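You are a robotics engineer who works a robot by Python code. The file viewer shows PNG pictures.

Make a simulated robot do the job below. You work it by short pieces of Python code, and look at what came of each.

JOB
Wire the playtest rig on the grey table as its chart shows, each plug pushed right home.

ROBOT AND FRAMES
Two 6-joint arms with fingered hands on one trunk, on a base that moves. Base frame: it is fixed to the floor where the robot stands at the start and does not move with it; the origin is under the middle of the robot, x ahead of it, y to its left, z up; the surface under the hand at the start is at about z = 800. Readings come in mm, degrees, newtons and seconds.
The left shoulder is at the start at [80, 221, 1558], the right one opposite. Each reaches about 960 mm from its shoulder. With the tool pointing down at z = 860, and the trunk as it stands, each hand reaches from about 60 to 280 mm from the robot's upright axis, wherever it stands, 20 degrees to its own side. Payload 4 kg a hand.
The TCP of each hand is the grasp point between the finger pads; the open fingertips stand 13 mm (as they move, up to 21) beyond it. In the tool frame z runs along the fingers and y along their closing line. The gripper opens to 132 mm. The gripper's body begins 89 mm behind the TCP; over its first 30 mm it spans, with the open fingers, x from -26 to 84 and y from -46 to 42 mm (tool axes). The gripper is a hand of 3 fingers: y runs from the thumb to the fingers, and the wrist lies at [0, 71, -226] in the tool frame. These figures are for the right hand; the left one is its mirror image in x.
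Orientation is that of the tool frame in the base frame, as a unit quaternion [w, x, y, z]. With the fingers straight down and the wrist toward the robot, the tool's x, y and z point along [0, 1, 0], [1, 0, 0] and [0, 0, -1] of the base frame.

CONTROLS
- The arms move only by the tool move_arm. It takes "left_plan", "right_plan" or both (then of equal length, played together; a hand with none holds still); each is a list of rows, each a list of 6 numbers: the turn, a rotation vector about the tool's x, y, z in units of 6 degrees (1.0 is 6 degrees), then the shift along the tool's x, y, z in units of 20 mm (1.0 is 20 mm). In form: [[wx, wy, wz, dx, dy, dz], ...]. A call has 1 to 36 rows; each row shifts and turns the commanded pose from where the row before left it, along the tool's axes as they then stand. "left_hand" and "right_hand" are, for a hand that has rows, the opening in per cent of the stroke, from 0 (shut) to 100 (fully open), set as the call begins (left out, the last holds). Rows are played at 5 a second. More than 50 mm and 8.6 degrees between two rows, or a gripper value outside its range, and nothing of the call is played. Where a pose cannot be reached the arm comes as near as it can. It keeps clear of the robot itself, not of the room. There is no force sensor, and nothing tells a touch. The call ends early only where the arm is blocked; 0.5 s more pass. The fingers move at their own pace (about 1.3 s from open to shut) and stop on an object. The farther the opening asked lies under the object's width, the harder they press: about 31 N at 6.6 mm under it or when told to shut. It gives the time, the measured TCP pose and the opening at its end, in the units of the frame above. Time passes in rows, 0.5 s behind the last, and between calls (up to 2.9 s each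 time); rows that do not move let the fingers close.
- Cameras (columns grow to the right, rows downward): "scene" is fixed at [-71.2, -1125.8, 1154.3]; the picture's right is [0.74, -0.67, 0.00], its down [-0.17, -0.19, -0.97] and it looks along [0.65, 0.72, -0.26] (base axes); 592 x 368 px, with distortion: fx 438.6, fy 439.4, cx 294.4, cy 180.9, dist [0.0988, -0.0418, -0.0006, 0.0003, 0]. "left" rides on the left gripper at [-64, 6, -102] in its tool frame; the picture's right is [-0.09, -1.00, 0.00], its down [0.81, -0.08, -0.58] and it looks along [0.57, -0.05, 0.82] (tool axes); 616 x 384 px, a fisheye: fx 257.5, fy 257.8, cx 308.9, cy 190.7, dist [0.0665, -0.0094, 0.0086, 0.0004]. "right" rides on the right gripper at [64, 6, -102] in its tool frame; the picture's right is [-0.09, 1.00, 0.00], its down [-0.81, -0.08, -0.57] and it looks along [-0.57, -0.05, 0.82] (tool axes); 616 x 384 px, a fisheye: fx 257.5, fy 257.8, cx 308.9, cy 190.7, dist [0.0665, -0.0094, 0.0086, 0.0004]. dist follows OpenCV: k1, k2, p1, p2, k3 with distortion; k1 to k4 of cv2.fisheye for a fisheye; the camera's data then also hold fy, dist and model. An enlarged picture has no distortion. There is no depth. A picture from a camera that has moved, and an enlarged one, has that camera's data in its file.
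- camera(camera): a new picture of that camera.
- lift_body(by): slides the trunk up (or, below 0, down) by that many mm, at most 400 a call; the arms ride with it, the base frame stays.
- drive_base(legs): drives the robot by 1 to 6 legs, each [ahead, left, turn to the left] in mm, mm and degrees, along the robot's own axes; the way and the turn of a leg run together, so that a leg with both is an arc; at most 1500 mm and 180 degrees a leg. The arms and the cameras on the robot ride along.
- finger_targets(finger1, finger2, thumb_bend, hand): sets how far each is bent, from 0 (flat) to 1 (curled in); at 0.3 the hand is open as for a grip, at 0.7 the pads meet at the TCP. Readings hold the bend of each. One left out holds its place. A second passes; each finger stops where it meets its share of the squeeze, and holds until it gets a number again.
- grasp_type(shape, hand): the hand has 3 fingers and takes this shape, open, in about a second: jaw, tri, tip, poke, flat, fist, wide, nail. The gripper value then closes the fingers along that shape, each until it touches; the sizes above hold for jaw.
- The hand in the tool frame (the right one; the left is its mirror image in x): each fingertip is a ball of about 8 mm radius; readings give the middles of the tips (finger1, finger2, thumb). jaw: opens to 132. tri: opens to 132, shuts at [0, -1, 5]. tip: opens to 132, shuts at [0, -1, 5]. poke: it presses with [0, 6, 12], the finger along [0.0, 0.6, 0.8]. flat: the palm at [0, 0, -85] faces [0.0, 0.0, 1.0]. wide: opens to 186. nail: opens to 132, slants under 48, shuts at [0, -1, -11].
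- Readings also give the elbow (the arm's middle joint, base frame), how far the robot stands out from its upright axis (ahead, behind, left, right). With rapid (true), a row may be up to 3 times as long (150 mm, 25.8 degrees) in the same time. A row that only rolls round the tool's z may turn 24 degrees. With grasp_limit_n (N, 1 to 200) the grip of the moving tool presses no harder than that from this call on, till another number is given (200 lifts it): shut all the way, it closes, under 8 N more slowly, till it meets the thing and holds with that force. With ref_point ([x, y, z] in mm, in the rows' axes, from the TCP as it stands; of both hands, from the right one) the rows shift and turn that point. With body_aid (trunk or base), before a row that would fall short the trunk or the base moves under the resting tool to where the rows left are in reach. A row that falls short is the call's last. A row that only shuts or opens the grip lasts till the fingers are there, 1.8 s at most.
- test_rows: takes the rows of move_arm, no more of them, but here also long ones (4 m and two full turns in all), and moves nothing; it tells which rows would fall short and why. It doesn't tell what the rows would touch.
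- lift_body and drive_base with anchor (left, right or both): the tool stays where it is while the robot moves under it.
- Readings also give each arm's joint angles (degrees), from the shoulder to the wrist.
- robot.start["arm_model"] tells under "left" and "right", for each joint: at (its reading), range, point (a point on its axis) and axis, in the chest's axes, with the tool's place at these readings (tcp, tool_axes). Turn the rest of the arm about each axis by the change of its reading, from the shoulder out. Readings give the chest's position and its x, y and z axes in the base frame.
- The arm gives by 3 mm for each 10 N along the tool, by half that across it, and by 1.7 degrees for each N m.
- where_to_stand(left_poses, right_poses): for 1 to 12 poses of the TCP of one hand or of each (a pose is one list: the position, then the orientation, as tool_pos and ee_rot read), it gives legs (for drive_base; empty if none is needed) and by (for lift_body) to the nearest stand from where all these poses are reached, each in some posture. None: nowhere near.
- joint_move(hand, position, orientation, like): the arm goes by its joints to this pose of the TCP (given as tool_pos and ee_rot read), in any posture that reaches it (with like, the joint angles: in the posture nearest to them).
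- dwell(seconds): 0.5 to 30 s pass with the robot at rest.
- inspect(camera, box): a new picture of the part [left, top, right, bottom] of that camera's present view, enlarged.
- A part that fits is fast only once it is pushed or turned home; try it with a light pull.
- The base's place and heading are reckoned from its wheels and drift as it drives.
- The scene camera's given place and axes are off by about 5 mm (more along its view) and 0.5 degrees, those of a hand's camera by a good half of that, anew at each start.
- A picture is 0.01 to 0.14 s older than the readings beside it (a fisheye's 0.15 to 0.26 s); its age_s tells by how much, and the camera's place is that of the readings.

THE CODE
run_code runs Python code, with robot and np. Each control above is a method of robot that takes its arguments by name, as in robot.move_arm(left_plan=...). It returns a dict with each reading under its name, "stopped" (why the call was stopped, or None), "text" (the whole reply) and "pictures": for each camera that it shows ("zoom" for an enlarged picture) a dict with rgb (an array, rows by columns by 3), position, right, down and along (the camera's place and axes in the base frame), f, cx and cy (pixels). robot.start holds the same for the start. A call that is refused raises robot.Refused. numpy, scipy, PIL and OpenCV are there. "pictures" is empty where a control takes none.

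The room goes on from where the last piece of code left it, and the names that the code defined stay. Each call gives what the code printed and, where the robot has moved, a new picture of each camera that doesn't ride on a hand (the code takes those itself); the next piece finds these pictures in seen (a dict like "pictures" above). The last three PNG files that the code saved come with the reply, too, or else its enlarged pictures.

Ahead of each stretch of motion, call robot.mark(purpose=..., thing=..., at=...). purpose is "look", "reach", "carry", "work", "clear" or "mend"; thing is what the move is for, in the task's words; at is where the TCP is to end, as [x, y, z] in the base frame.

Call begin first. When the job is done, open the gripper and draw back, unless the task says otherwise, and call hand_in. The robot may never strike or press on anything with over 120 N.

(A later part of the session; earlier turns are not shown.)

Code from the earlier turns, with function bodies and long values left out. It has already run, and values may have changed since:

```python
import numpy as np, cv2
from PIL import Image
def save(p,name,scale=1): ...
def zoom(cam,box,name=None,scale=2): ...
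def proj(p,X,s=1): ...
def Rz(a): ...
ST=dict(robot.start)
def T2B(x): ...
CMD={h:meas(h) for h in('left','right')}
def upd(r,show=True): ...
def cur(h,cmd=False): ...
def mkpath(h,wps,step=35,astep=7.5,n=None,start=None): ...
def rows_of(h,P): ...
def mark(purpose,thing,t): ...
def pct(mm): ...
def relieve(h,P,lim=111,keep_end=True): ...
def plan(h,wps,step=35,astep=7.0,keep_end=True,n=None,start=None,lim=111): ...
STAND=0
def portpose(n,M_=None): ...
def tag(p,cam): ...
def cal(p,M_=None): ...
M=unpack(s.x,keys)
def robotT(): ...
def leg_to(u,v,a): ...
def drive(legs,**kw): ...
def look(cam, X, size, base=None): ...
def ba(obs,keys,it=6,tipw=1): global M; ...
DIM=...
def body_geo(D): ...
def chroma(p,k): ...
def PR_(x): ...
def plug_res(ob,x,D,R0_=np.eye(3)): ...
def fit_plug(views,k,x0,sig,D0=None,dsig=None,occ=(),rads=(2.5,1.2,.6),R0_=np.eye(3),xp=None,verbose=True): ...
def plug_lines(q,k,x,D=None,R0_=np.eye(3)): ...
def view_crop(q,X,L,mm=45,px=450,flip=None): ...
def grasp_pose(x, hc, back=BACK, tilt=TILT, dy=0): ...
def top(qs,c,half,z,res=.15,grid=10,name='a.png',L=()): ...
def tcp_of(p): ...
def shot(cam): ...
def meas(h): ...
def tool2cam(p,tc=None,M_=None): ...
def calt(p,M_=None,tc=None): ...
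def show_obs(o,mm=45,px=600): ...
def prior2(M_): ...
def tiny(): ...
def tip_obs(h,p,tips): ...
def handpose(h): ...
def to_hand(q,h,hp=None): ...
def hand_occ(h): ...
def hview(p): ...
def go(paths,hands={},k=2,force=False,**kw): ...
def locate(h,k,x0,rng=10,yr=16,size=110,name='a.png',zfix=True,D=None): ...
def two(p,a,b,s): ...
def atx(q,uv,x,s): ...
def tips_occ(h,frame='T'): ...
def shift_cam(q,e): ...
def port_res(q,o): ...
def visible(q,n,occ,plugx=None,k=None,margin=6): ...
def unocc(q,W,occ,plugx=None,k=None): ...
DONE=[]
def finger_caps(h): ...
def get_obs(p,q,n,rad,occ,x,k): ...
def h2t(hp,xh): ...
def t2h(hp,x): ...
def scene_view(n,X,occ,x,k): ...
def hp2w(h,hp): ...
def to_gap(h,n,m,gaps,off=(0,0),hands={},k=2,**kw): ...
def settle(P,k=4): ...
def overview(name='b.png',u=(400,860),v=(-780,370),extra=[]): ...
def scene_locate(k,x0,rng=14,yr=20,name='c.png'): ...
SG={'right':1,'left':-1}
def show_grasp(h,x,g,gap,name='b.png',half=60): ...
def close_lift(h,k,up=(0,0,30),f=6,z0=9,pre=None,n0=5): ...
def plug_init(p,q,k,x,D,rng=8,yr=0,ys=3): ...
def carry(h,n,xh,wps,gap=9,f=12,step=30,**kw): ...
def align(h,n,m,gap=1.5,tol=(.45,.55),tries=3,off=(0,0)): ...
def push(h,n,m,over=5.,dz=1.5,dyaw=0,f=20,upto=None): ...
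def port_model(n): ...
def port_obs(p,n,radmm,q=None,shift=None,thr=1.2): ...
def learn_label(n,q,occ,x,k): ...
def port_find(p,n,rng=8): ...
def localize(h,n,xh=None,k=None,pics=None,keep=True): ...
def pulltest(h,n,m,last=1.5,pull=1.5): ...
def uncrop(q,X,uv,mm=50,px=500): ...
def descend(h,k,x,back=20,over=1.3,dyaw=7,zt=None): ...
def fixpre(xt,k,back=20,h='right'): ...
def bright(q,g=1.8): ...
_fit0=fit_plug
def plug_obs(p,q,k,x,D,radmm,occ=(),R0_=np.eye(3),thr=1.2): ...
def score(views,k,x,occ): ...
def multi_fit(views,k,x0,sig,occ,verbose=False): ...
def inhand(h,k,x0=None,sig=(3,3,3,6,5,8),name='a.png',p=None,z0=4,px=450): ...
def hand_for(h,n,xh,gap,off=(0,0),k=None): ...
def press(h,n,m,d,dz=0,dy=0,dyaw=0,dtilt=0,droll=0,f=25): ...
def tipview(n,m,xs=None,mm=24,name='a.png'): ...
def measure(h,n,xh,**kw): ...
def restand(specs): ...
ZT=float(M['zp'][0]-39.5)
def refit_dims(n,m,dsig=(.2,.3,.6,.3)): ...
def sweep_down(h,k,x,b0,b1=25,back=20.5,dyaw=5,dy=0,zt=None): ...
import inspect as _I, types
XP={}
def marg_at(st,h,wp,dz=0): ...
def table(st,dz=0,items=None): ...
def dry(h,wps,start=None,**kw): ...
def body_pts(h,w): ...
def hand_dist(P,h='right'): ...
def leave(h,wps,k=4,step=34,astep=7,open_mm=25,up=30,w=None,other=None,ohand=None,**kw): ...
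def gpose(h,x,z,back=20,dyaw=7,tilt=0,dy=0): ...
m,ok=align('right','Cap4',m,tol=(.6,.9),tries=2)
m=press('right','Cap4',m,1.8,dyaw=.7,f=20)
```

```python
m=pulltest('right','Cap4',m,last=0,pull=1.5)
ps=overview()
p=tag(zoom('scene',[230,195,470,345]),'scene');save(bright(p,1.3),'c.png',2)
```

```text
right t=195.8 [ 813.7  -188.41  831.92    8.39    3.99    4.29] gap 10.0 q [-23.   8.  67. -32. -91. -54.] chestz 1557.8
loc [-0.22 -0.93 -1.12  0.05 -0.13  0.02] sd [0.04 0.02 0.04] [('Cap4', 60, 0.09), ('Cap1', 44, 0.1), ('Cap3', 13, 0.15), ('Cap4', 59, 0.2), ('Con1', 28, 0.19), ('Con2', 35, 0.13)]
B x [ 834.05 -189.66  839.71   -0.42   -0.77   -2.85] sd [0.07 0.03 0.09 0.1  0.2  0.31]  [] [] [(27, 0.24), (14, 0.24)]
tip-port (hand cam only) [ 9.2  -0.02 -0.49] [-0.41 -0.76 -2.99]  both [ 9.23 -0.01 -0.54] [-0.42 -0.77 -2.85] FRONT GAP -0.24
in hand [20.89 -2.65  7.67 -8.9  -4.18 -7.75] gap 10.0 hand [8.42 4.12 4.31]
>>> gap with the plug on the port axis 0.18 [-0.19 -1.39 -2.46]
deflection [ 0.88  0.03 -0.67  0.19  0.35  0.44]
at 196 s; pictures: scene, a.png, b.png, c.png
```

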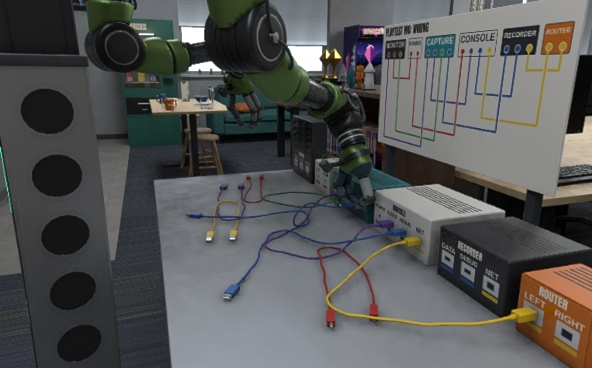

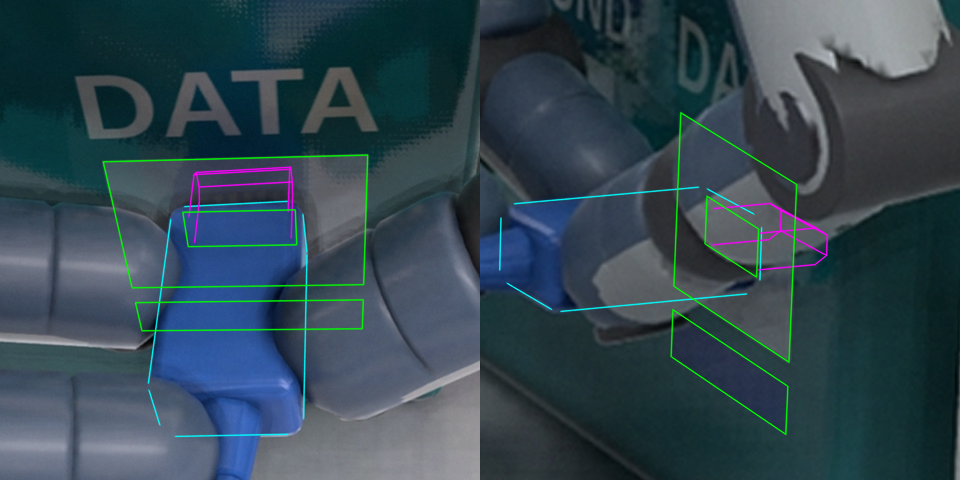

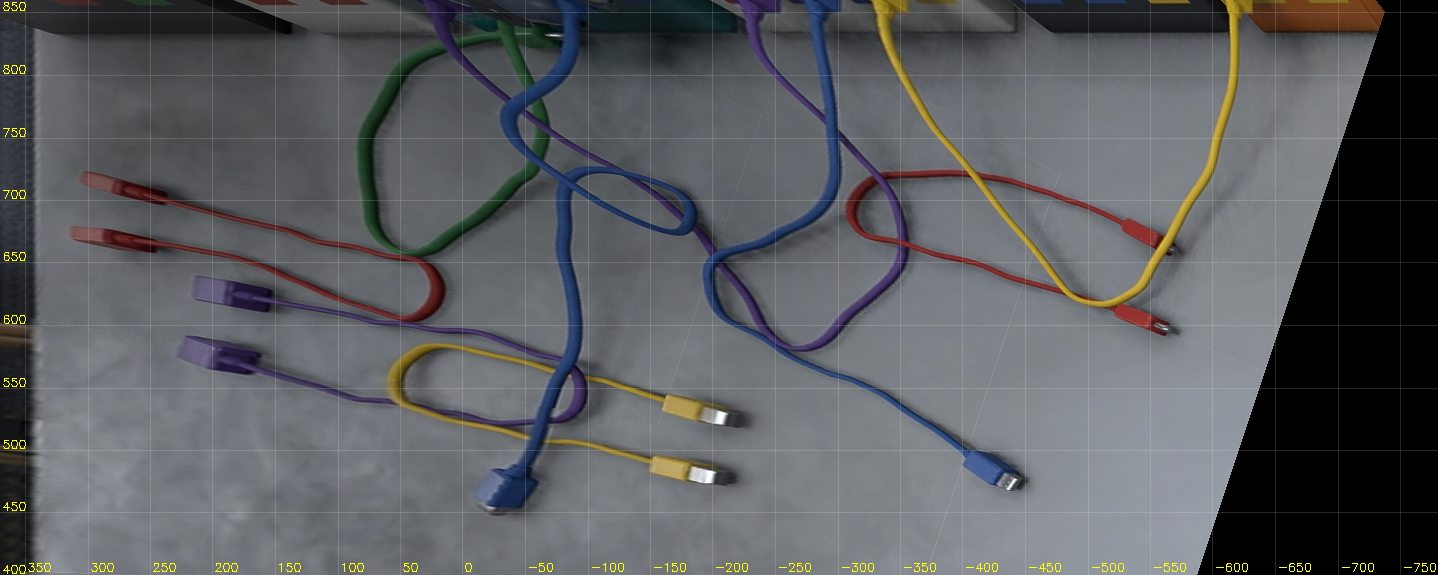

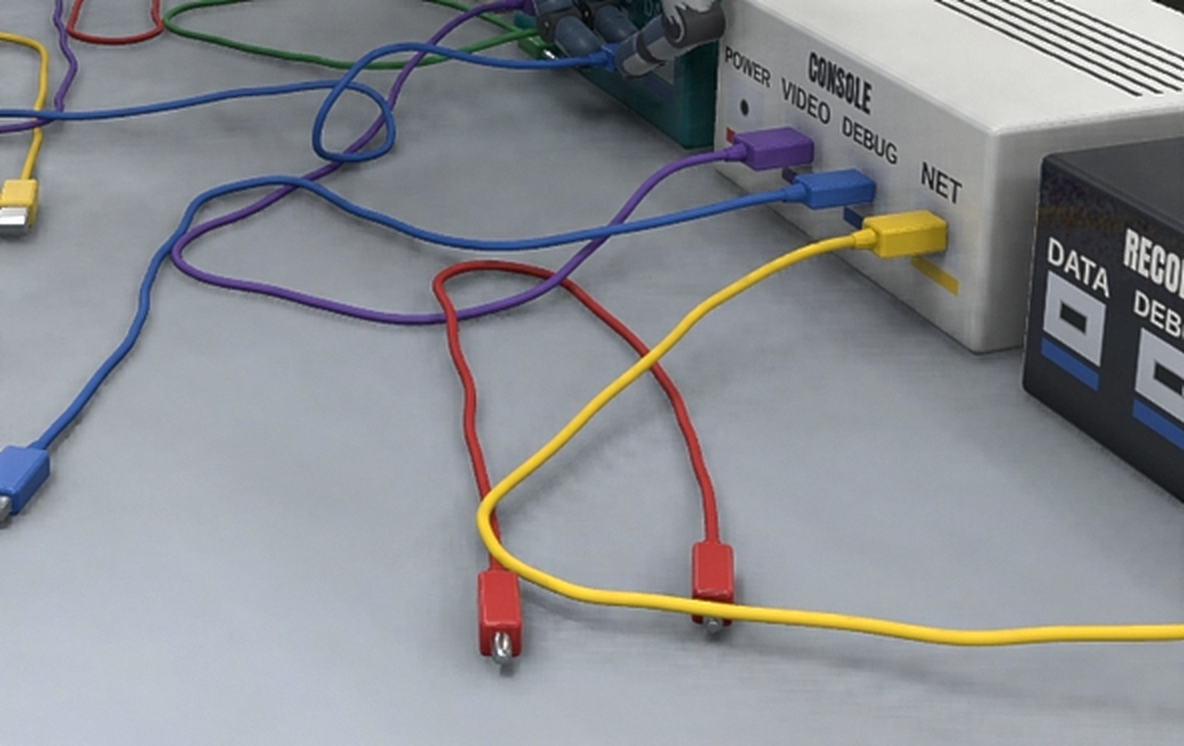

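```python
DONE.append('Cap4');ANG=np.zeros(3)
XP['B1b']=scene_locate('B',(460,-24,148),name='a.png')
import re
def ok_at(st,h,wp):
    r=robotT();d=r[2]-st[2];w=np.array(wp,float).copy()
    w[:2]=(Rz(d)@np.r_[w[0]-st[0],w[1]-st[1],0])[:2]+r[:2];w[3]+=d
    s0=cur(h,True);mid=(s0+w)/2;rad=mid[:2]-r[:2];mid[:2]=r[:2]+rad/np.linalg.norm(rad)*max(np.linalg.norm(rad),400);mid[2]=850
    P=relieve(h,mkpath(h,[mid,w],60,12,None,s0),111,True)
    if len(P)>37: P=P[np.round(np.linspace(0,len(P)-1,37)).astype(int)]
    tx=robot.test_rows(**{h+'_plan':rows_of(h,P)})['text']
    if 'short' not in tx: return 'ok'
    rows=tx.split('row ',1)[1].split('(')[0];n=len(P)-1
    return ('BAD' if str(n) in re.findall(r'\d+',rows) else 'path?')+('b' if 'body' in tx.split(';')[0] else '')
def pose_of(h,n):
    if n in XP: return gpose(h,XP[n],797,19,3)
    c=portpose(n)[0];return np.array([813,c[1],832,SG[h]*6,2,SG[h]*4])
for st in [(327,-94,23.6),(320,-140,10),(300,-150,5),(320,-120,0),(300,-120,12)]:
    print(st,[(n,ok_at(st,'right',pose_of('right',n)+[0,0,30*(n in XP),0,0,0]),int(min(marg_at(st,'right',pose_of('right',n)+[0,0,z,0,0,0])[1] for z in (0,30)))) for n in 'B1b B2b Y2a Y2b R2a R2b P1a Pow2 Cap1 Con1 Rou2'.split()])
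    print('   left',[(n,int(min(marg_at(st,'left',pose_of('left',n)+[0,0,z,0,0,0])[1] for z in (0,30)))) for n in 'P1a P1b R1a R1b Mon1 Mon2 Mon3 Pow1 Pow2 Cap1'.split()])
```

```text
B x [457.71 -34.66 805.52 143.91  -0.3    2.56] sd [0.17 0.9  0.29 1.18 0.37 0.46]  [] [] [(49, 0.15)]
(327, -94, 23.6) [('B1b', 'ok', 25), ('B2b', 'BADb', 10), ('Y2a', 'ok', 18), ('Y2b', 'ok', 28), ('R2a', 'ok', 7), ('R2b', 'ok', 10), ('P1a', 'ok', 29), ('Pow2', 'ok', 14), ('Cap1', 'ok', 15), ('Con1', 'ok', 31), ('Rou2', 'ok', 22)]
   left [('P1a', 3), ('P1b', 5), ('R1a', 8), ('R1b', 12), ('Mon1', 23), ('Mon2', 27), ('Mon3', 28), ('Pow1', 23), ('Pow2', 14), ('Cap1', -15)]
(320, -140, 10) [('B1b', 'ok', 28), ('B2b', 'BADb', 8), ('Y2a', 'ok', 18), ('Y2b', 'ok', 24), ('R2a', 'ok', 3), ('R2b', 'ok', 5), ('P1a', 'BAD', -33), ('Pow2', 'BAD', -31), ('Cap1', 'ok', 19), ('Con1', 'ok', 26), ('Rou2', 'ok', 31)]
   left [('P1a', 5), ('P1b', 9), ('R1a', 8), ('R1b', 12), ('Mon1', 37), ('Mon2', 41), ('Mon3', 42), ('Pow1', 35), ('Pow2', 31), ('Cap1', 28)]
(300, -150, 5) [('B1b', 'ok', 27), ('B2b', 'BADb', 6), ('Y2a', 'ok', 16), ('Y2b', 'ok', 20), ('R2a', 'ok', 3), ('R2b', 'ok', 3), ('P1a', 'BAD', -54), ('Pow2', 'BAD', -61), ('Cap1', 'BAD', -18), ('Con1', 'ok', 27), ('Rou2', 'ok', 23)]
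   left [('P1a', 5), ('P1b', 9), ('R1a', 9), ('R1b', 13), ('Mon1', 35), ('Mon2', 40), ('Mon3', 43), ('Pow1', 36), ('Pow2', 32), ('Cap1', 28)]
(320, -120, 0) [('B1b', 'ok', 26), ('B2b', 'ok', 6), ('Y2a', 'ok', 14), ('Y2b', 'ok', 19), ('R2a', 'ok', 4), ('R2b', 'ok', 4), ('P1a', 'BAD', -38), ('Pow2', 'BAD', -48), ('Cap1', 'ok', -6), ('Con1', 'ok', 28), ('Rou2', 'ok', 15)]
   left [('P1a', 5), ('P1b', 9), ('R1a', 7), ('R1b', 10), ('Mon1', 48), ('Mon2', 44), ('Mon3', 39), ('Pow1', 32), ('Pow2', 28), ('Cap1', 24)]
(300, -120, 12) [('B1b', 'ok', 33), ('B2b', 'BADb', 7), ('Y2a', 'ok', 15), ('Y2b', 'ok', 21), ('R2a', 'ok', 4), ('R2b', 'ok', 5), ('P1a', 'ok', -19), ('Pow2', 'BAD', -24), ('Cap1', 'ok', 21), ('Con1', 'ok', 28), ('Rou2', 'ok', 19)]
   left [('P1a', 4), ('P1b', 6), ('R1a', 8), ('R1b', 12), ('Mon1', 29), ('Mon2', 33), ('Mon3', 35), ('Pow1', 33), ('Pow2', 29), ('Cap1', 13)]
at 196 s; pictures: scene, a.png
```

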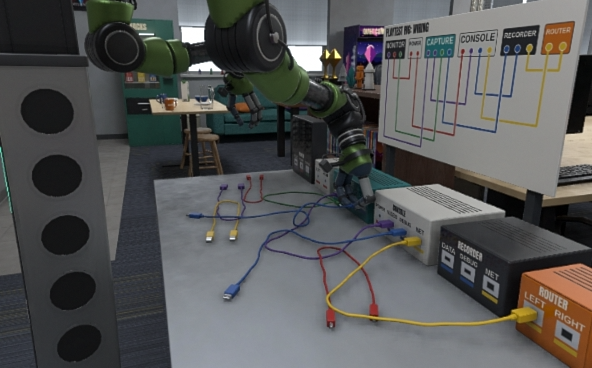

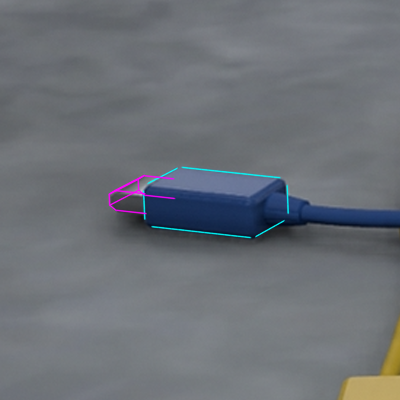

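```python
for st in [(327,-70,20),(330,-60,15),(330,-80,12),(335,-85,17),(335,-50,10),(335,-65,18)]:
    o=[]
    for n in 'B1b B2b Y2a Y2b R2a R2b P1a Pow2 Cap1 Con1 Rou2'.split():
        zs=(0,30,55) if n=='B2b' else (30*(n in XP),)
        o.append('%s %s %d'%(n,'/'.join(ok_at(st,'right',pose_of('right',n)+[0,0,z,0,0,0]) for z in zs),min(marg_at(st,'right',pose_of('right',n)+[0,0,z,0,0,0])[1] for z in (0,30))))
    print(st,o)
    print('   left',[(n,int(min(marg_at(st,'left',pose_of('left',n)+[0,0,z,0,0,0])[1] for z in (0,30)))) for n in 'P1a P1b R1a R1b Mon1 Mon2 Mon3 Pow1 Pow2 Cap1'.split()])
tiny()
```

```text
(327, -70, 20) ['B1b ok 24', 'B2b ok/ok/ok 12', 'Y2a ok 15', 'Y2b ok 23', 'R2a ok 7', 'R2b ok 10', 'P1a ok 33', 'Pow2 ok 15', 'Cap1 ok 16', 'Con1 ok 33', 'Rou2 ok 9']
   left [('P1a', 2), ('P1b', 4), ('R1a', 6), ('R1b', 10), ('Mon1', 31), ('Mon2', 33), ('Mon3', 33), ('Pow1', 27), ('Pow2', 18), ('Cap1', -14)]
(330, -60, 15) ['B1b ok 24', 'B2b ok/ok/ok 11', 'Y2a ok 13', 'Y2b ok 21', 'R2a ok 7', 'R2b ok 10', 'P1a ok 32', 'Pow2 ok 17', 'Cap1 ok 17', 'Con1 ok 32', 'Rou2 BAD -2']
   left [('P1a', 2), ('P1b', 4), ('R1a', 5), ('R1b', 8), ('Mon1', 40), ('Mon2', 40), ('Mon3', 36), ('Pow1', 31), ('Pow2', 27), ('Cap1', -3)]
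(330, -80, 12) ['B1b ok 26', 'B2b ok/ok/BADb 10', 'Y2a ok 15', 'Y2b ok 22', 'R2a ok 6', 'R2b ok 8', 'P1a ok 20', 'Pow2 ok 19', 'Cap1 ok 17', 'Con1 ok 30', 'Rou2 ok 15']
   left [('P1a', 2), ('P1b', 5), ('R1a', 5), ('R1b', 8), ('Mon1', 42), ('Mon2', 41), ('Mon3', 37), ('Pow1', 31), ('Pow2', 28), ('Cap1', 19)]
(335, -85, 17) ['B1b ok 23', 'B2b ok/BADb/BADb 12', 'Y2a ok 17', 'Y2b ok 26', 'R2a ok 6', 'R2b ok 9', 'P1a ok 25', 'Pow2 ok 16', 'Cap1 ok 15', 'Con1 ok 30', 'Rou2 ok 21']
   left [('P1a', 3), ('P1b', 5), ('R1a', 6), ('R1b', 9), ('Mon1', 37), ('Mon2', 40), ('Mon3', 38), ('Pow1', 32), ('Pow2', 30), ('Cap1', 11)]
(335, -50, 10) ['B1b ok 24', 'B2b ok/ok/ok 9', 'Y2a ok 12', 'Y2b ok 19', 'R2a ok 7', 'R2b ok 9', 'P1a ok 30', 'Pow2 ok 18', 'Cap1 ok 18', 'Con1 ok 33', 'Rou2 BAD -8']
   left [('P1a', 2), ('P1b', 4), ('R1a', 4), ('R1b', 6), ('Mon1', 43), ('Mon2', 38), ('Mon3', 34), ('Pow1', 28), ('Pow2', 26), ('Cap1', 17)]
(335, -65, 18) ['B1b ok 22', 'B2b ok/ok/path?b 12', 'Y2a ok 15', 'Y2b ok 23', 'R2a ok 7', 'R2b ok 10', 'P1a ok 33', 'Pow2 ok 15', 'Cap1 ok 16', 'Con1 ok 33', 'Rou2 ok 10']
   left [('P1a', 2), ('P1b', 4), ('R1a', 5), ('R1b', 8), ('Mon1', 37), ('Mon2', 39), ('Mon3', 37), ('Pow1', 32), ('Pow2', 25), ('Cap1', -6)]
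at 196 s; pictures: scene, t.png
```

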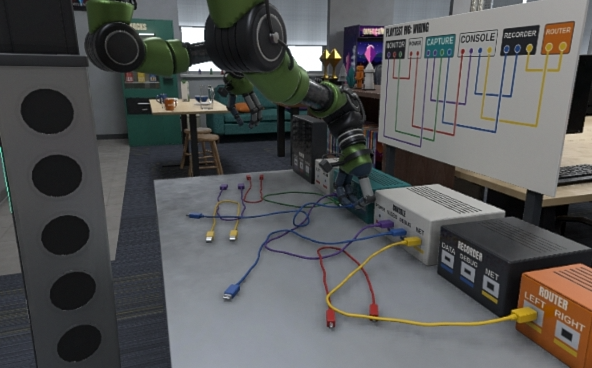

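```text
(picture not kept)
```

```python
mark('clear','blue plug in Capture',np.array([755,-300,885.]))
leave('right',[[755,-300,885,-5,0,2]],open_mm=22,w=15.75,k=0)
robot.mark(purpose='reach',thing='red plug',at=[float(a) for a in T2B(np.array([755,-180,885.]))])
drive([leg_to(330,-80,13.5)]);upd(robot.dwell(seconds=.5));print(robotT(),cur('right'),cur('left'))
save(shot('right'),'a.png',2)
```

```text
right 7 rows; margins [23, 20, 15, 12, 11, 10, 9, 9]
right t=199.3 [ 755.14 -302.26  884.1    -5.29   -0.14    2.08] gap 21.3 q [ -12.   -8.   92.  -32. -105.  -61.] chestz 1558.3
robot [329.56 -79.2   13.83]
left t=201.4 [666.38 345.54 984.22  33.29  14.91   0.1 ] gap 34.6 q [  5. -10. 110. -42. -96. -76.] chestz 1558.3
right t=201.4 [ 745.62 -196.62  882.36   -6.88   -0.08    2.05] gap 21.3 q [ -12.   -8.   92.  -32. -105.  -60.] chestz 1558.3
[329.6  -79.29  13.83] [ 747.15 -194.51  884.11   -6.75    0.05    2.01] [666.18 347.13 983.91  33.22  14.92  -0.01]
at 202 s; pictures: scene, a.png
```

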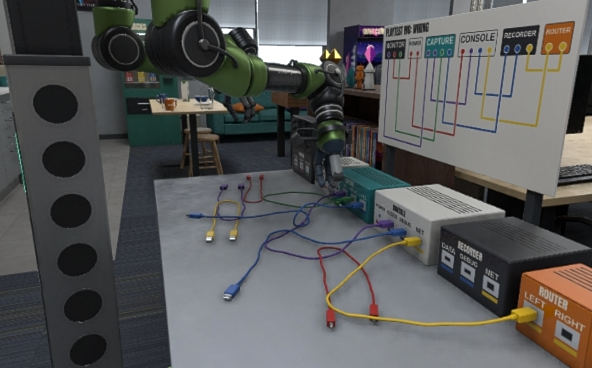

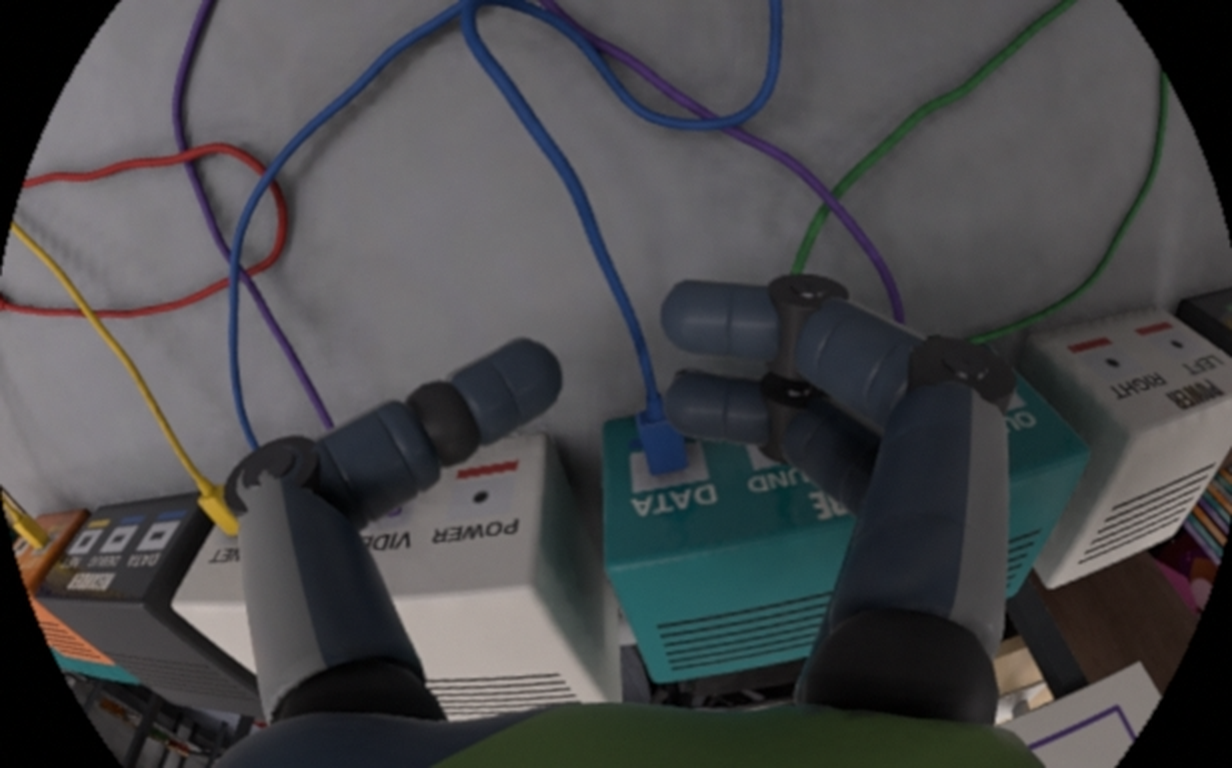

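```python
new=restand([('right',['Con1','Pow2','Pow1','Rec1','Rec2']),('left',['Mon1','Mon2','Mon3','Pow1','Pow2'])])
print([(o.get('n',o.get('name')),len(o['X'])) for o in new])
ba(new,[('stand',STAND)]+[('pn',k) for k in {o['p']['pid'] for o in new}])
for h in CMD: CMD[h]=meas(h)
print(M['stand'][STAND],M['stand'][STAND-1],robotT(),cur('right'),cur('left'))
save(shot('left'),'a.png',2)
```

```text
Con1 right [1.  0.8] 71 | Pow2 right [2.  0.6] 41 | Pow1 right [2.8 0.2] 57 | Rec1 right [1.4 0.6] 64 | Rec2 right [1.4 0.6] 70 | Mon1 left [0.8 0. ] 28 | Mon2 left [0.8 0. ] 59 | Mon3 left [0.4 0. ] 52 | Pow1 left [-0.2 -0.4] 37 | Pow2 left [-0.2 -0.4] 35 | [('Con1', 71), ('Pow2', 41), ('Pow1', 57), ('Rec1', 64), ('Rec2', 70), ('Mon1', 28), ('Mon2', 59), ('Mon3', 52), ('Pow1', 37), ('Pow2', 35)]
[ -0.9   -5.11 -23.58] [ -0.39  -5.76 -23.63] [330.26 -79.95  13.78] [ 747.71 -195.52  884.11   -6.8     0.05    2.01] [667.2  346.19 983.91  33.17  14.92  -0.01]
at 202 s; pictures: a.png
```

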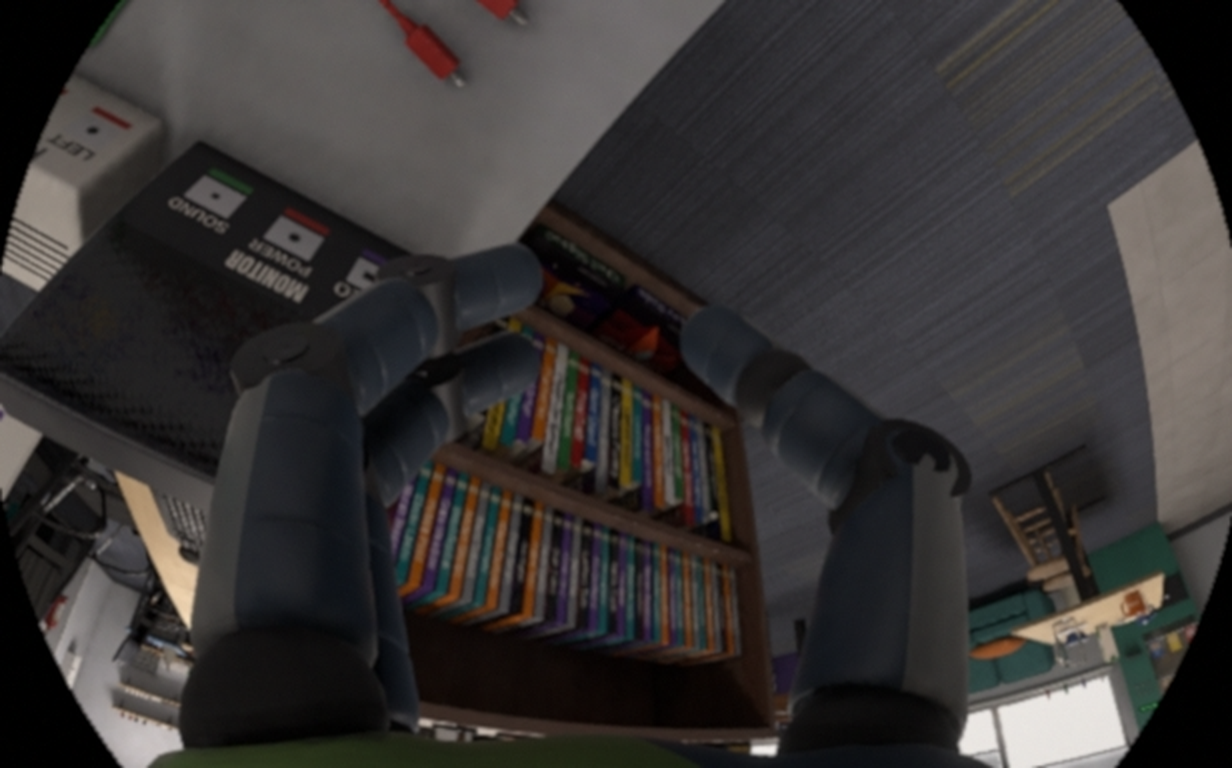

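```python
g=gpose('right',XP['R2b'],858,19,3)+[10,0,0,0,0,0]
P=plan('right',[[690,-400,885,-60,0,2],g],start=cur('right',True))
mark('reach','red plug',g)
go({'right':P},{'right':pct(22)},k=4)
def cable3d(col,views,c,half,zs=np.arange(802,862,1.),res=.5):
    us_=np.arange(c[0]+half,c[0]-half,-res);vs=np.arange(c[1]+half,c[1]-half,-res);UU,VV=np.meshgrid(us_,vs,indexing='ij')
    ds=[]
    for p in views:
        hsv=cv2.cvtColor(np.ascontiguousarray(p['rgb']).astype(np.uint8),cv2.COLOR_RGB2HSV).astype(int);H,S,V=hsv[...,0],hsv[...,1],hsv[...,2]
        mk=dict(Y=(H>16)&(H<34)&(S>120),R=((H<7)|(H>171))&(S>110),G=(H>42)&(H<74)&(S>80),B=(H>100)&(H<116)&(S>135),P=(H>122)&(H<150)&(S>70))[col]&(V>25)
        ds.append(cv2.GaussianBlur(mk.astype(np.float32),(0,0),2.))
    best=np.zeros(UU.shape);bz=np.zeros(UU.shape)
    for z in zs:
        X=np.stack([UU.ravel(),VV.ravel(),np.full(UU.size,z)],1);s=np.ones(UU.shape)
        for p,d in zip(views,ds):
            uv=proj(p,X).astype(np.float32).reshape(UU.shape+(2,));s=s*cv2.remap(d,uv[...,0],uv[...,1],cv2.INTER_LINEAR)
        b=s>best;best[b]=s[b];bz[b]=z
    return UU,VV,best,bz
def overlay3d(img,c,half,res,UU,VV,best,bz,thr=.45,col=(255,255,255),every=14):
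    img=img.copy();pts=[];idx=np.dstack(np.unravel_index(np.argsort(-best.ravel()),best.shape))[0]
    for i,j in idx:
        if best[i,j]<thr: break
        P_=np.array([UU[i,j],VV[i,j],bz[i,j]])
        if all(np.hypot(*(P_-q)[:2])>every for q in pts): pts.append(P_)
    for P_ in pts:
        xy=(int((c[1]+half-P_[1])/res),int((c[0]+half-P_[0])/res));cv2.circle(img,xy,4,col,-1);cv2.putText(img,'%d'%(P_[2]-ZT),(xy[0]+5,xy[1]-3),0,.45,col,1)
    return img,np.array(pts)
c=(640,-550);pw=look('right',np.array([640,-550,810.]),380);psn=look('scene',np.array([640,-550,810.]),200)
img=top([cal(shot('right')),cal(pw)],c,110,ZT+3,res=.28,grid=20,name=None)
o=cable3d('Y',[cal(pw),cal(psn)],c,110);img,pts=overlay3d(img,c,110,.28,*o);Image.fromarray(img).save('a.png');save(psn,'b.png',1.5)
```

```text
right 16 rows; margins [10, 9, 8, 8, 7, 7, 6, 5, 5, 4, 4, 4, 4, 4, 4, 4, 3]
right t=206.7 [ 612.28 -544.36  856.88 -108.28    0.12    2.13] gap 21.3 q [  68.   -2.   82.  -22. -111.  -38.] chestz 1559.0
at 207 s; pictures: scene, a.png, b.png
```

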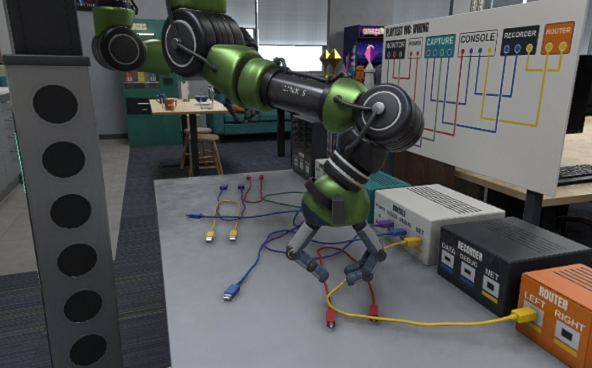

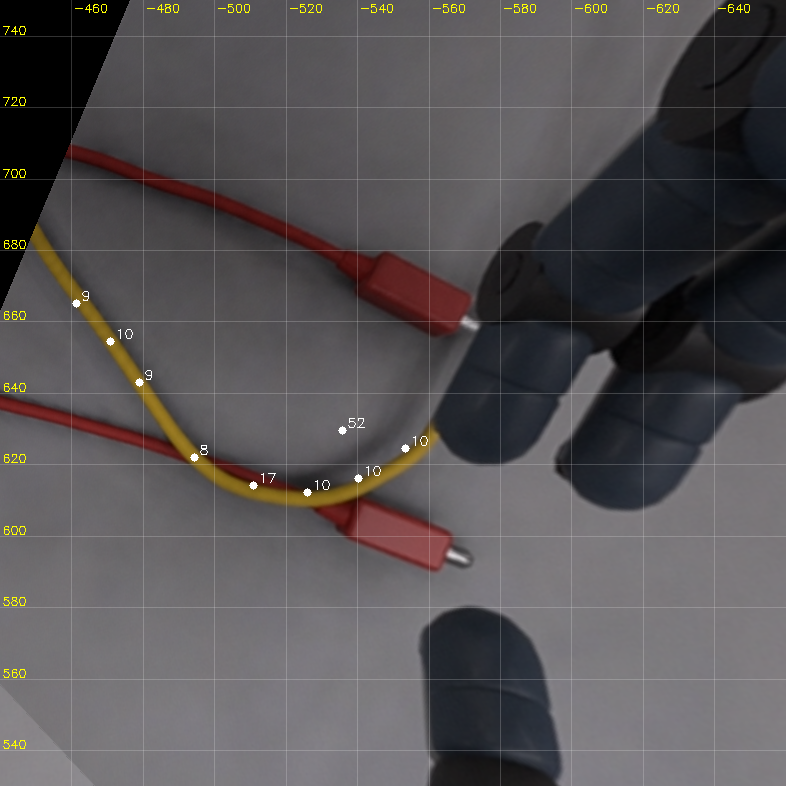

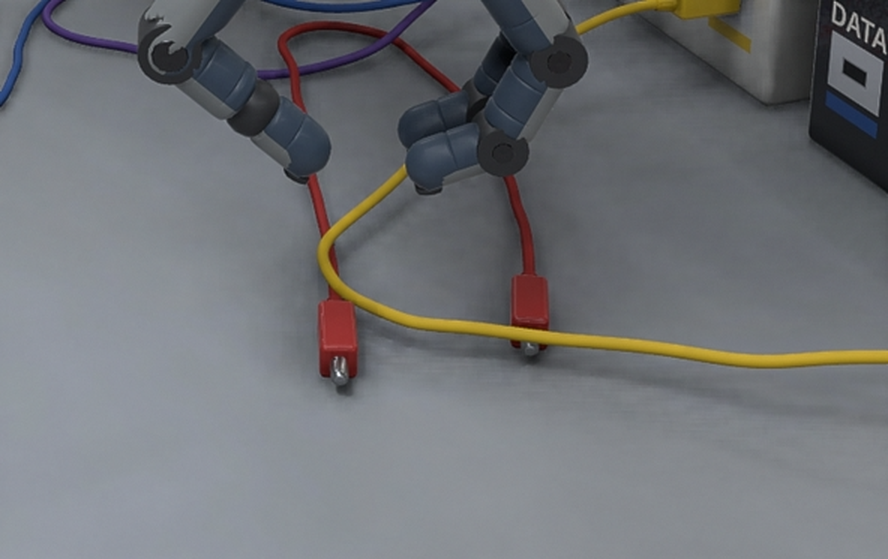

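```python
x,im=locate('right','R',XP['R2b'],6,6,size=70)
p=look('right',x[:3]-PR_(x)[:,0]*8,70);psn=look('scene',x[:3]-PR_(x)[:,0]*8,80)
x2,D=_fit0([(p,cal(p))],'R',x,np.array([2,2,.3,3,1.,1.]),dsig=np.array([1.,.5,1.,.5]),occ=tips_occ('right'),rads=(1.5,.9,.5),xp=np.r_[x[:2],ZT+5.85,x[3],0,0]);print(x2,D,DIM['R'])
GROLL=3.
show_grasp('right',x,gpose('right',x,800,-14,3),22,half=70)
```

```text
R x [ 597.01 -561.56  806.39 -111.17   -0.59    0.37] sd [0.1  0.22 0.4  0.11 0.83 0.25]  [] [] [(60, 0.29)]
R x [ 597.04 -561.55  806.48 -111.2    -0.88   -0.16] sd [0.16 0.33 0.3  0.09 0.82 0.27] D [27.49 11.79 11.69  1.64] [0.45 0.07 0.96 0.45] [(64, 0.19)]
[ 597.04 -561.55  806.48 -111.2    -0.88   -0.16] [27.49 11.79 11.69  1.64 10.    5.5   5.5 ] [27.7 11.7 11.7  1.6 10.   5.5  5.5]
at 207 s; pictures: a.png, b.png
```

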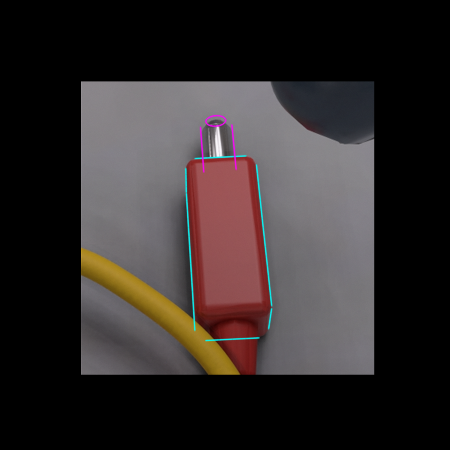

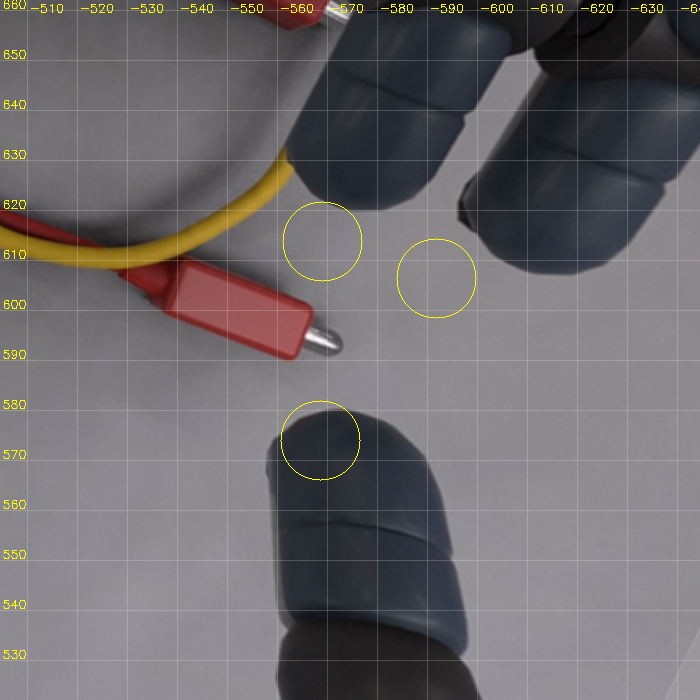

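```python
x=x2.copy();mark('reach','red plug',gpose('right',x,798,19,3))
xt=sweep_down('right','R',x,-16,26,19,dyaw=3.5,zt=800.5);GROLL=2.3
print(xt,fixpre(xt,'R',19))
psn=look('scene',x[:3]+[20,0,0],130);save(psn,'b.png',1.5)
```

```text
right 9 rows; margins [4, 4, 6, 8, 9, 11, 13, 15, 16, 17]
right t=210.5 [ 605.18 -542.42  796.5  -107.67   -0.03    2.65] gap 22.3 q [  69.    1.   68.  -22. -100.  -35.] chestz 1559.1
[53] [18.58 -1.42  9.79 -3.87  0.32 -4.73]
table in hand 3.94270845341622
[18.58 -1.42  9.79 -3.87  0.32 -4.73] None
at 211 s; pictures: scene, c.png, b.png
```

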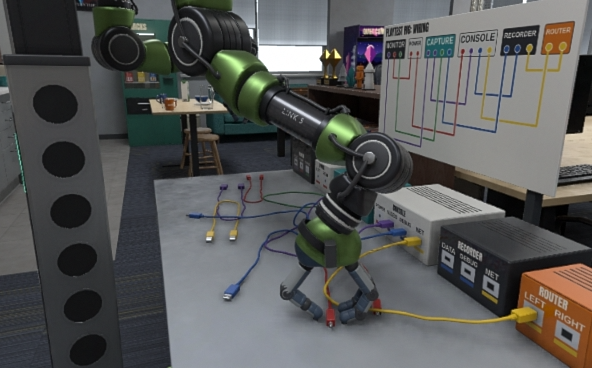

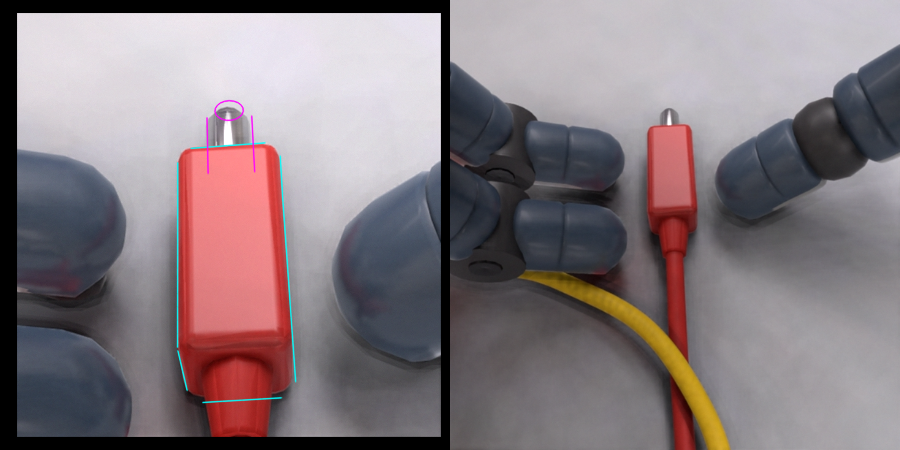

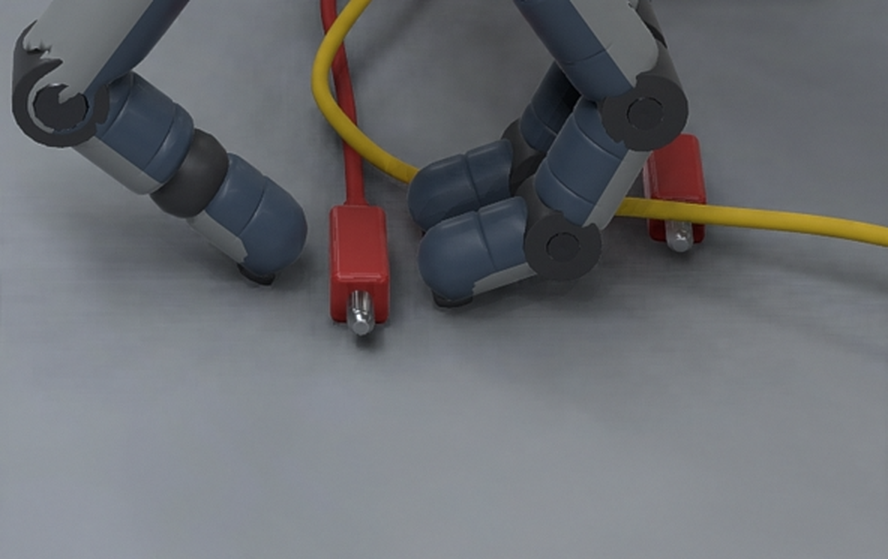

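```python
xh=close_lift('right','R',up=(-50,5,30),z0=8.8);print(xh,ST['right_finger_gap'])
psn=look('scene',np.array([640,-470,810.]),220);save(psn,'b.png',1.5)
```

```text
right t=213.9 [ 555.49 -540.2   824.8  -107.75   -0.12    2.87] gap 7.0 q [  76.   -6.   80.  -25. -102.  -43.] chestz 1558.1
[[12.9, 12.2, -11.6], [-12.0, 10.7, -9.7], [0.3, -12.9, -11.8]]
[31] [18.87 -2.33  9.11 -5.58  1.17 -4.12]
[18.87 -2.33  9.11 -5.58  1.17 -4.12] 7.0
at 214 s; pictures: scene, a.png, b.png
```

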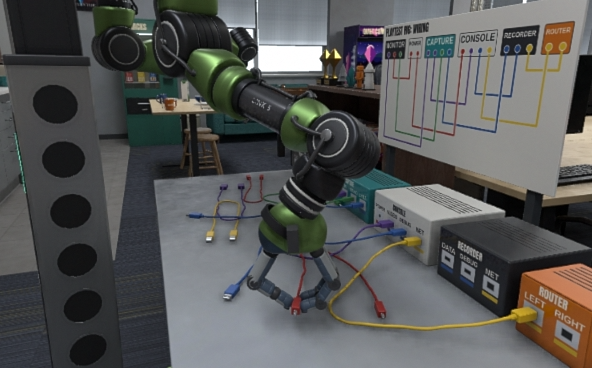

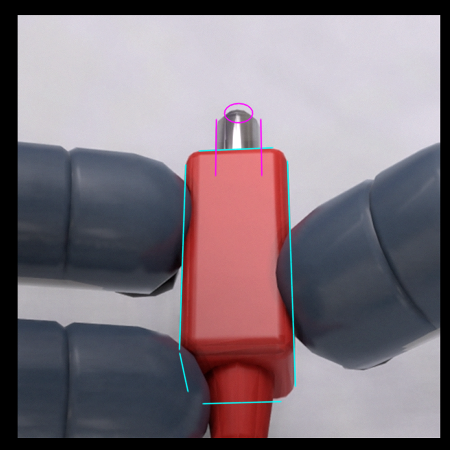

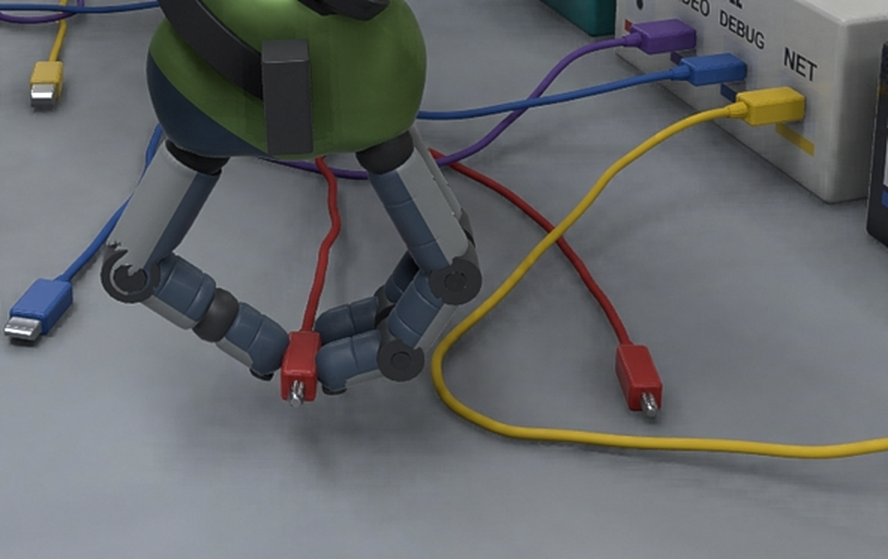

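```python
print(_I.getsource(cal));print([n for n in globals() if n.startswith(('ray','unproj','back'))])
b=shot('right');p0=new[0]['p'];P1,R1=meas('right');P0,R0=p0['tcp'];Rr=R0@R1.T
old=dict(b);old['position']=P0+Rr@(np.array(b['position'])-P1)
for k_ in('right','down','along'): old[k_]=Rr@np.array(b[k_])
old['tcp']=p0['tcp'];old['pid']=p0['pid'];qo=cal(old);print(qo['position'],cal(p0)['position'])
from scipy.optimize import least_squares
def on_plane(q,uv,z,x0=(750,-330)):
    return least_squares(lambda a:proj(q,np.r_[a,z])[0]-uv,x0).x
def cmask(p,col):
    hsv=cv2.cvtColor(np.ascontiguousarray(p['rgb']).astype(np.uint8),cv2.COLOR_RGB2HSV).astype(int);H,S,V=hsv[...,0],hsv[...,1],hsv[...,2]
    return dict(Y=(H>16)&(H<34)&(S>120),R=((H<7)|(H>171))&(S>110),G=(H>42)&(H<74)&(S>80),B=(H>100)&(H<116)&(S>135),P=(H>122)&(H<150)&(S>70))[col]&(V>25)
qs=cal(ps[2]);qs1=cal(ps[1])
for col,L in dict(P=[(330,425),(290,355),(268,315),(250,280),(215,230),(190,170)],B=[(245,430),(235,380),(233,330),(235,280),(250,205),(290,150)],Y=[(190,470),(160,420),(120,355),(85,305),(40,255)]).items():
    for uv in L:
        best=[]
        for z in np.arange(801,850,.5):
            X=np.r_[on_plane(qo,np.array(uv)/2-.25,z),z]
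            for q_,p_ in((qs,ps[2]),(qs1,ps[1])):
                a=proj(q_,X)[0];mk=cmask(p_,col)
                if 0<=a[0]<mk.shape[1]-1 and 0<=a[1]<mk.shape[0]-1:
                    if mk[int(round(a[1])),int(round(a[0]))]: best.append(X)
                    break
        if best: X=np.median(best,0);print(col,np.round(X[:2]),'h %.1f'%(X[2]-ZT),len(best))
ps2=overview()
```

```text
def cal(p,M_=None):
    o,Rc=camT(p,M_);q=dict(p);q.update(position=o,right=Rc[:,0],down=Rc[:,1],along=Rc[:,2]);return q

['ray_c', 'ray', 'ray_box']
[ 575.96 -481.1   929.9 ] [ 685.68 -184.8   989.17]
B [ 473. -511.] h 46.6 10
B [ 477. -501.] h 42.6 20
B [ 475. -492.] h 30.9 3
at 214 s; pictures: b.png
```

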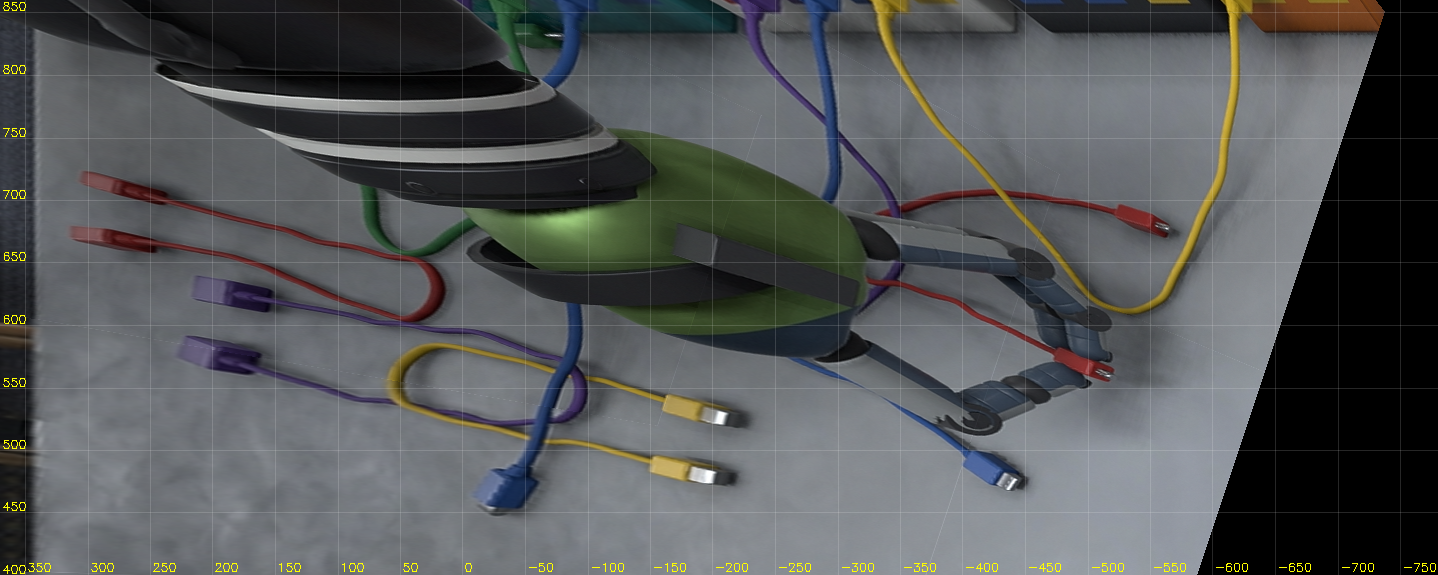

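```python
old['Rn']=Rr@b['Rn'];old['on']=P0+Rr@(b['on']-P1);qo=cal(old);print(qo['position'],cal(p0)['position'])
for col,L in dict(P=[(330,425),(290,355),(268,315),(250,280),(215,230),(190,170)],B=[(245,430),(235,380),(233,330),(235,280),(250,205),(290,150)],Y=[(190,470),(160,420),(120,355),(85,305),(40,255)]).items():
    mks=[cmask(ps[2],col),cmask(ps[1],col)]
    for uv in L:
        best=[]
        for z in np.arange(801,850,.5):
            X=np.r_[on_plane(qo,np.array(uv)/2-.25,z),z]
            for q_,mk in zip((qs,qs1),mks):
                a=proj(q_,X)[0]
                if 0<=a[0]<mk.shape[1]-1 and 0<=a[1]<mk.shape[0]-1:
                    if mk[int(round(a[1])),int(round(a[0]))]: best.append(X)
                    break
        if best: X=np.median(best,0);print(col,np.round(X[:2]),'h %.1f'%(X[2]-ZT),len(best))
R=[on_plane(qo,np.array(uv)/2-.25,803) for uv in[(20,308),(130,313),(230,285),(283,225),(225,148),(100,175)]];print(np.round(R))
```

```text
[ 685.68 -184.8   989.17] [ 685.68 -184.8   989.17]
P [ 782. -318.] h 38.9 5
P [ 753. -327.] h 27.9 5
P [ 722. -341.] h 11.9 5
P [ 698. -351.] h 5.6 6
P [ 671. -353.] h 2.1 6
B [ 777. -364.] h 37.9 5
B [ 755. -358.] h 32.4 3
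B [ 736. -348.] h 27.1 4
B [ 718. -339.] h 21.4 5
B [ 694. -321.] h 14.9 5
B [ 682. -298.] h 9.9 5
Y [ 790. -415.] h 40.1 6
Y [ 762. -417.] h 35.1 4
Y [ 728. -427.] h 26.1 4
Y [ 700. -441.] h 18.1 4
Y [ 668. -462.] h 12.9 5
[[ 684. -527.]
 [ 716. -434.]
 [ 723. -361.]
 [ 708. -320.]
 [ 670. -331.]
 [ 652. -405.]]
at 214 s; pictures: none, as the robot has not moved
```

```python
wps=[[610,-450,890,-90,0,3],[760,-250,960,-40,0,3],[845,-70,995,-8,5,3],[835,120,1055,8,8,3]]
P=plan('right',wps,step=34,astep=6.5,keep_end=False,start=cur('right',True));print(hand_dist(P),P[-1])
mark('carry','red plug',hand_for('right','Pow2',xh,11))
go({'right':P},{'right':0},grasp_limit_n=10,k=3)
psn=look('scene',np.array([730,-330,815.]),200);save(bright(psn,1.3),'b.png',2)
```

```text
right 25 rows; margins [12, 10, 7, 4, 4, 4, 4, 4, 4, 4, 4, 4, 4, 4, 4, 4, 4, 4, 4, 4, 4, 4, 4, 4, 4, 4]
[783, 767, 739, 708, 677, 647, 620, 597, 575, 553, 528, 504, 479, 455, 431, 406, 380, 354, 326, 299, 273, 247, 224, 202, 187, 181] [ 835.    120.   1055.      9.93   20.34   14.88]
right t=220.4 [ 831.17  120.12 1056.28   10.28   20.46   15.15] gap 6.5 q [ -40.   18.   90.  -32. -111.  -48.] chestz 1557.1
at 220 s; pictures: scene, b.png
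```

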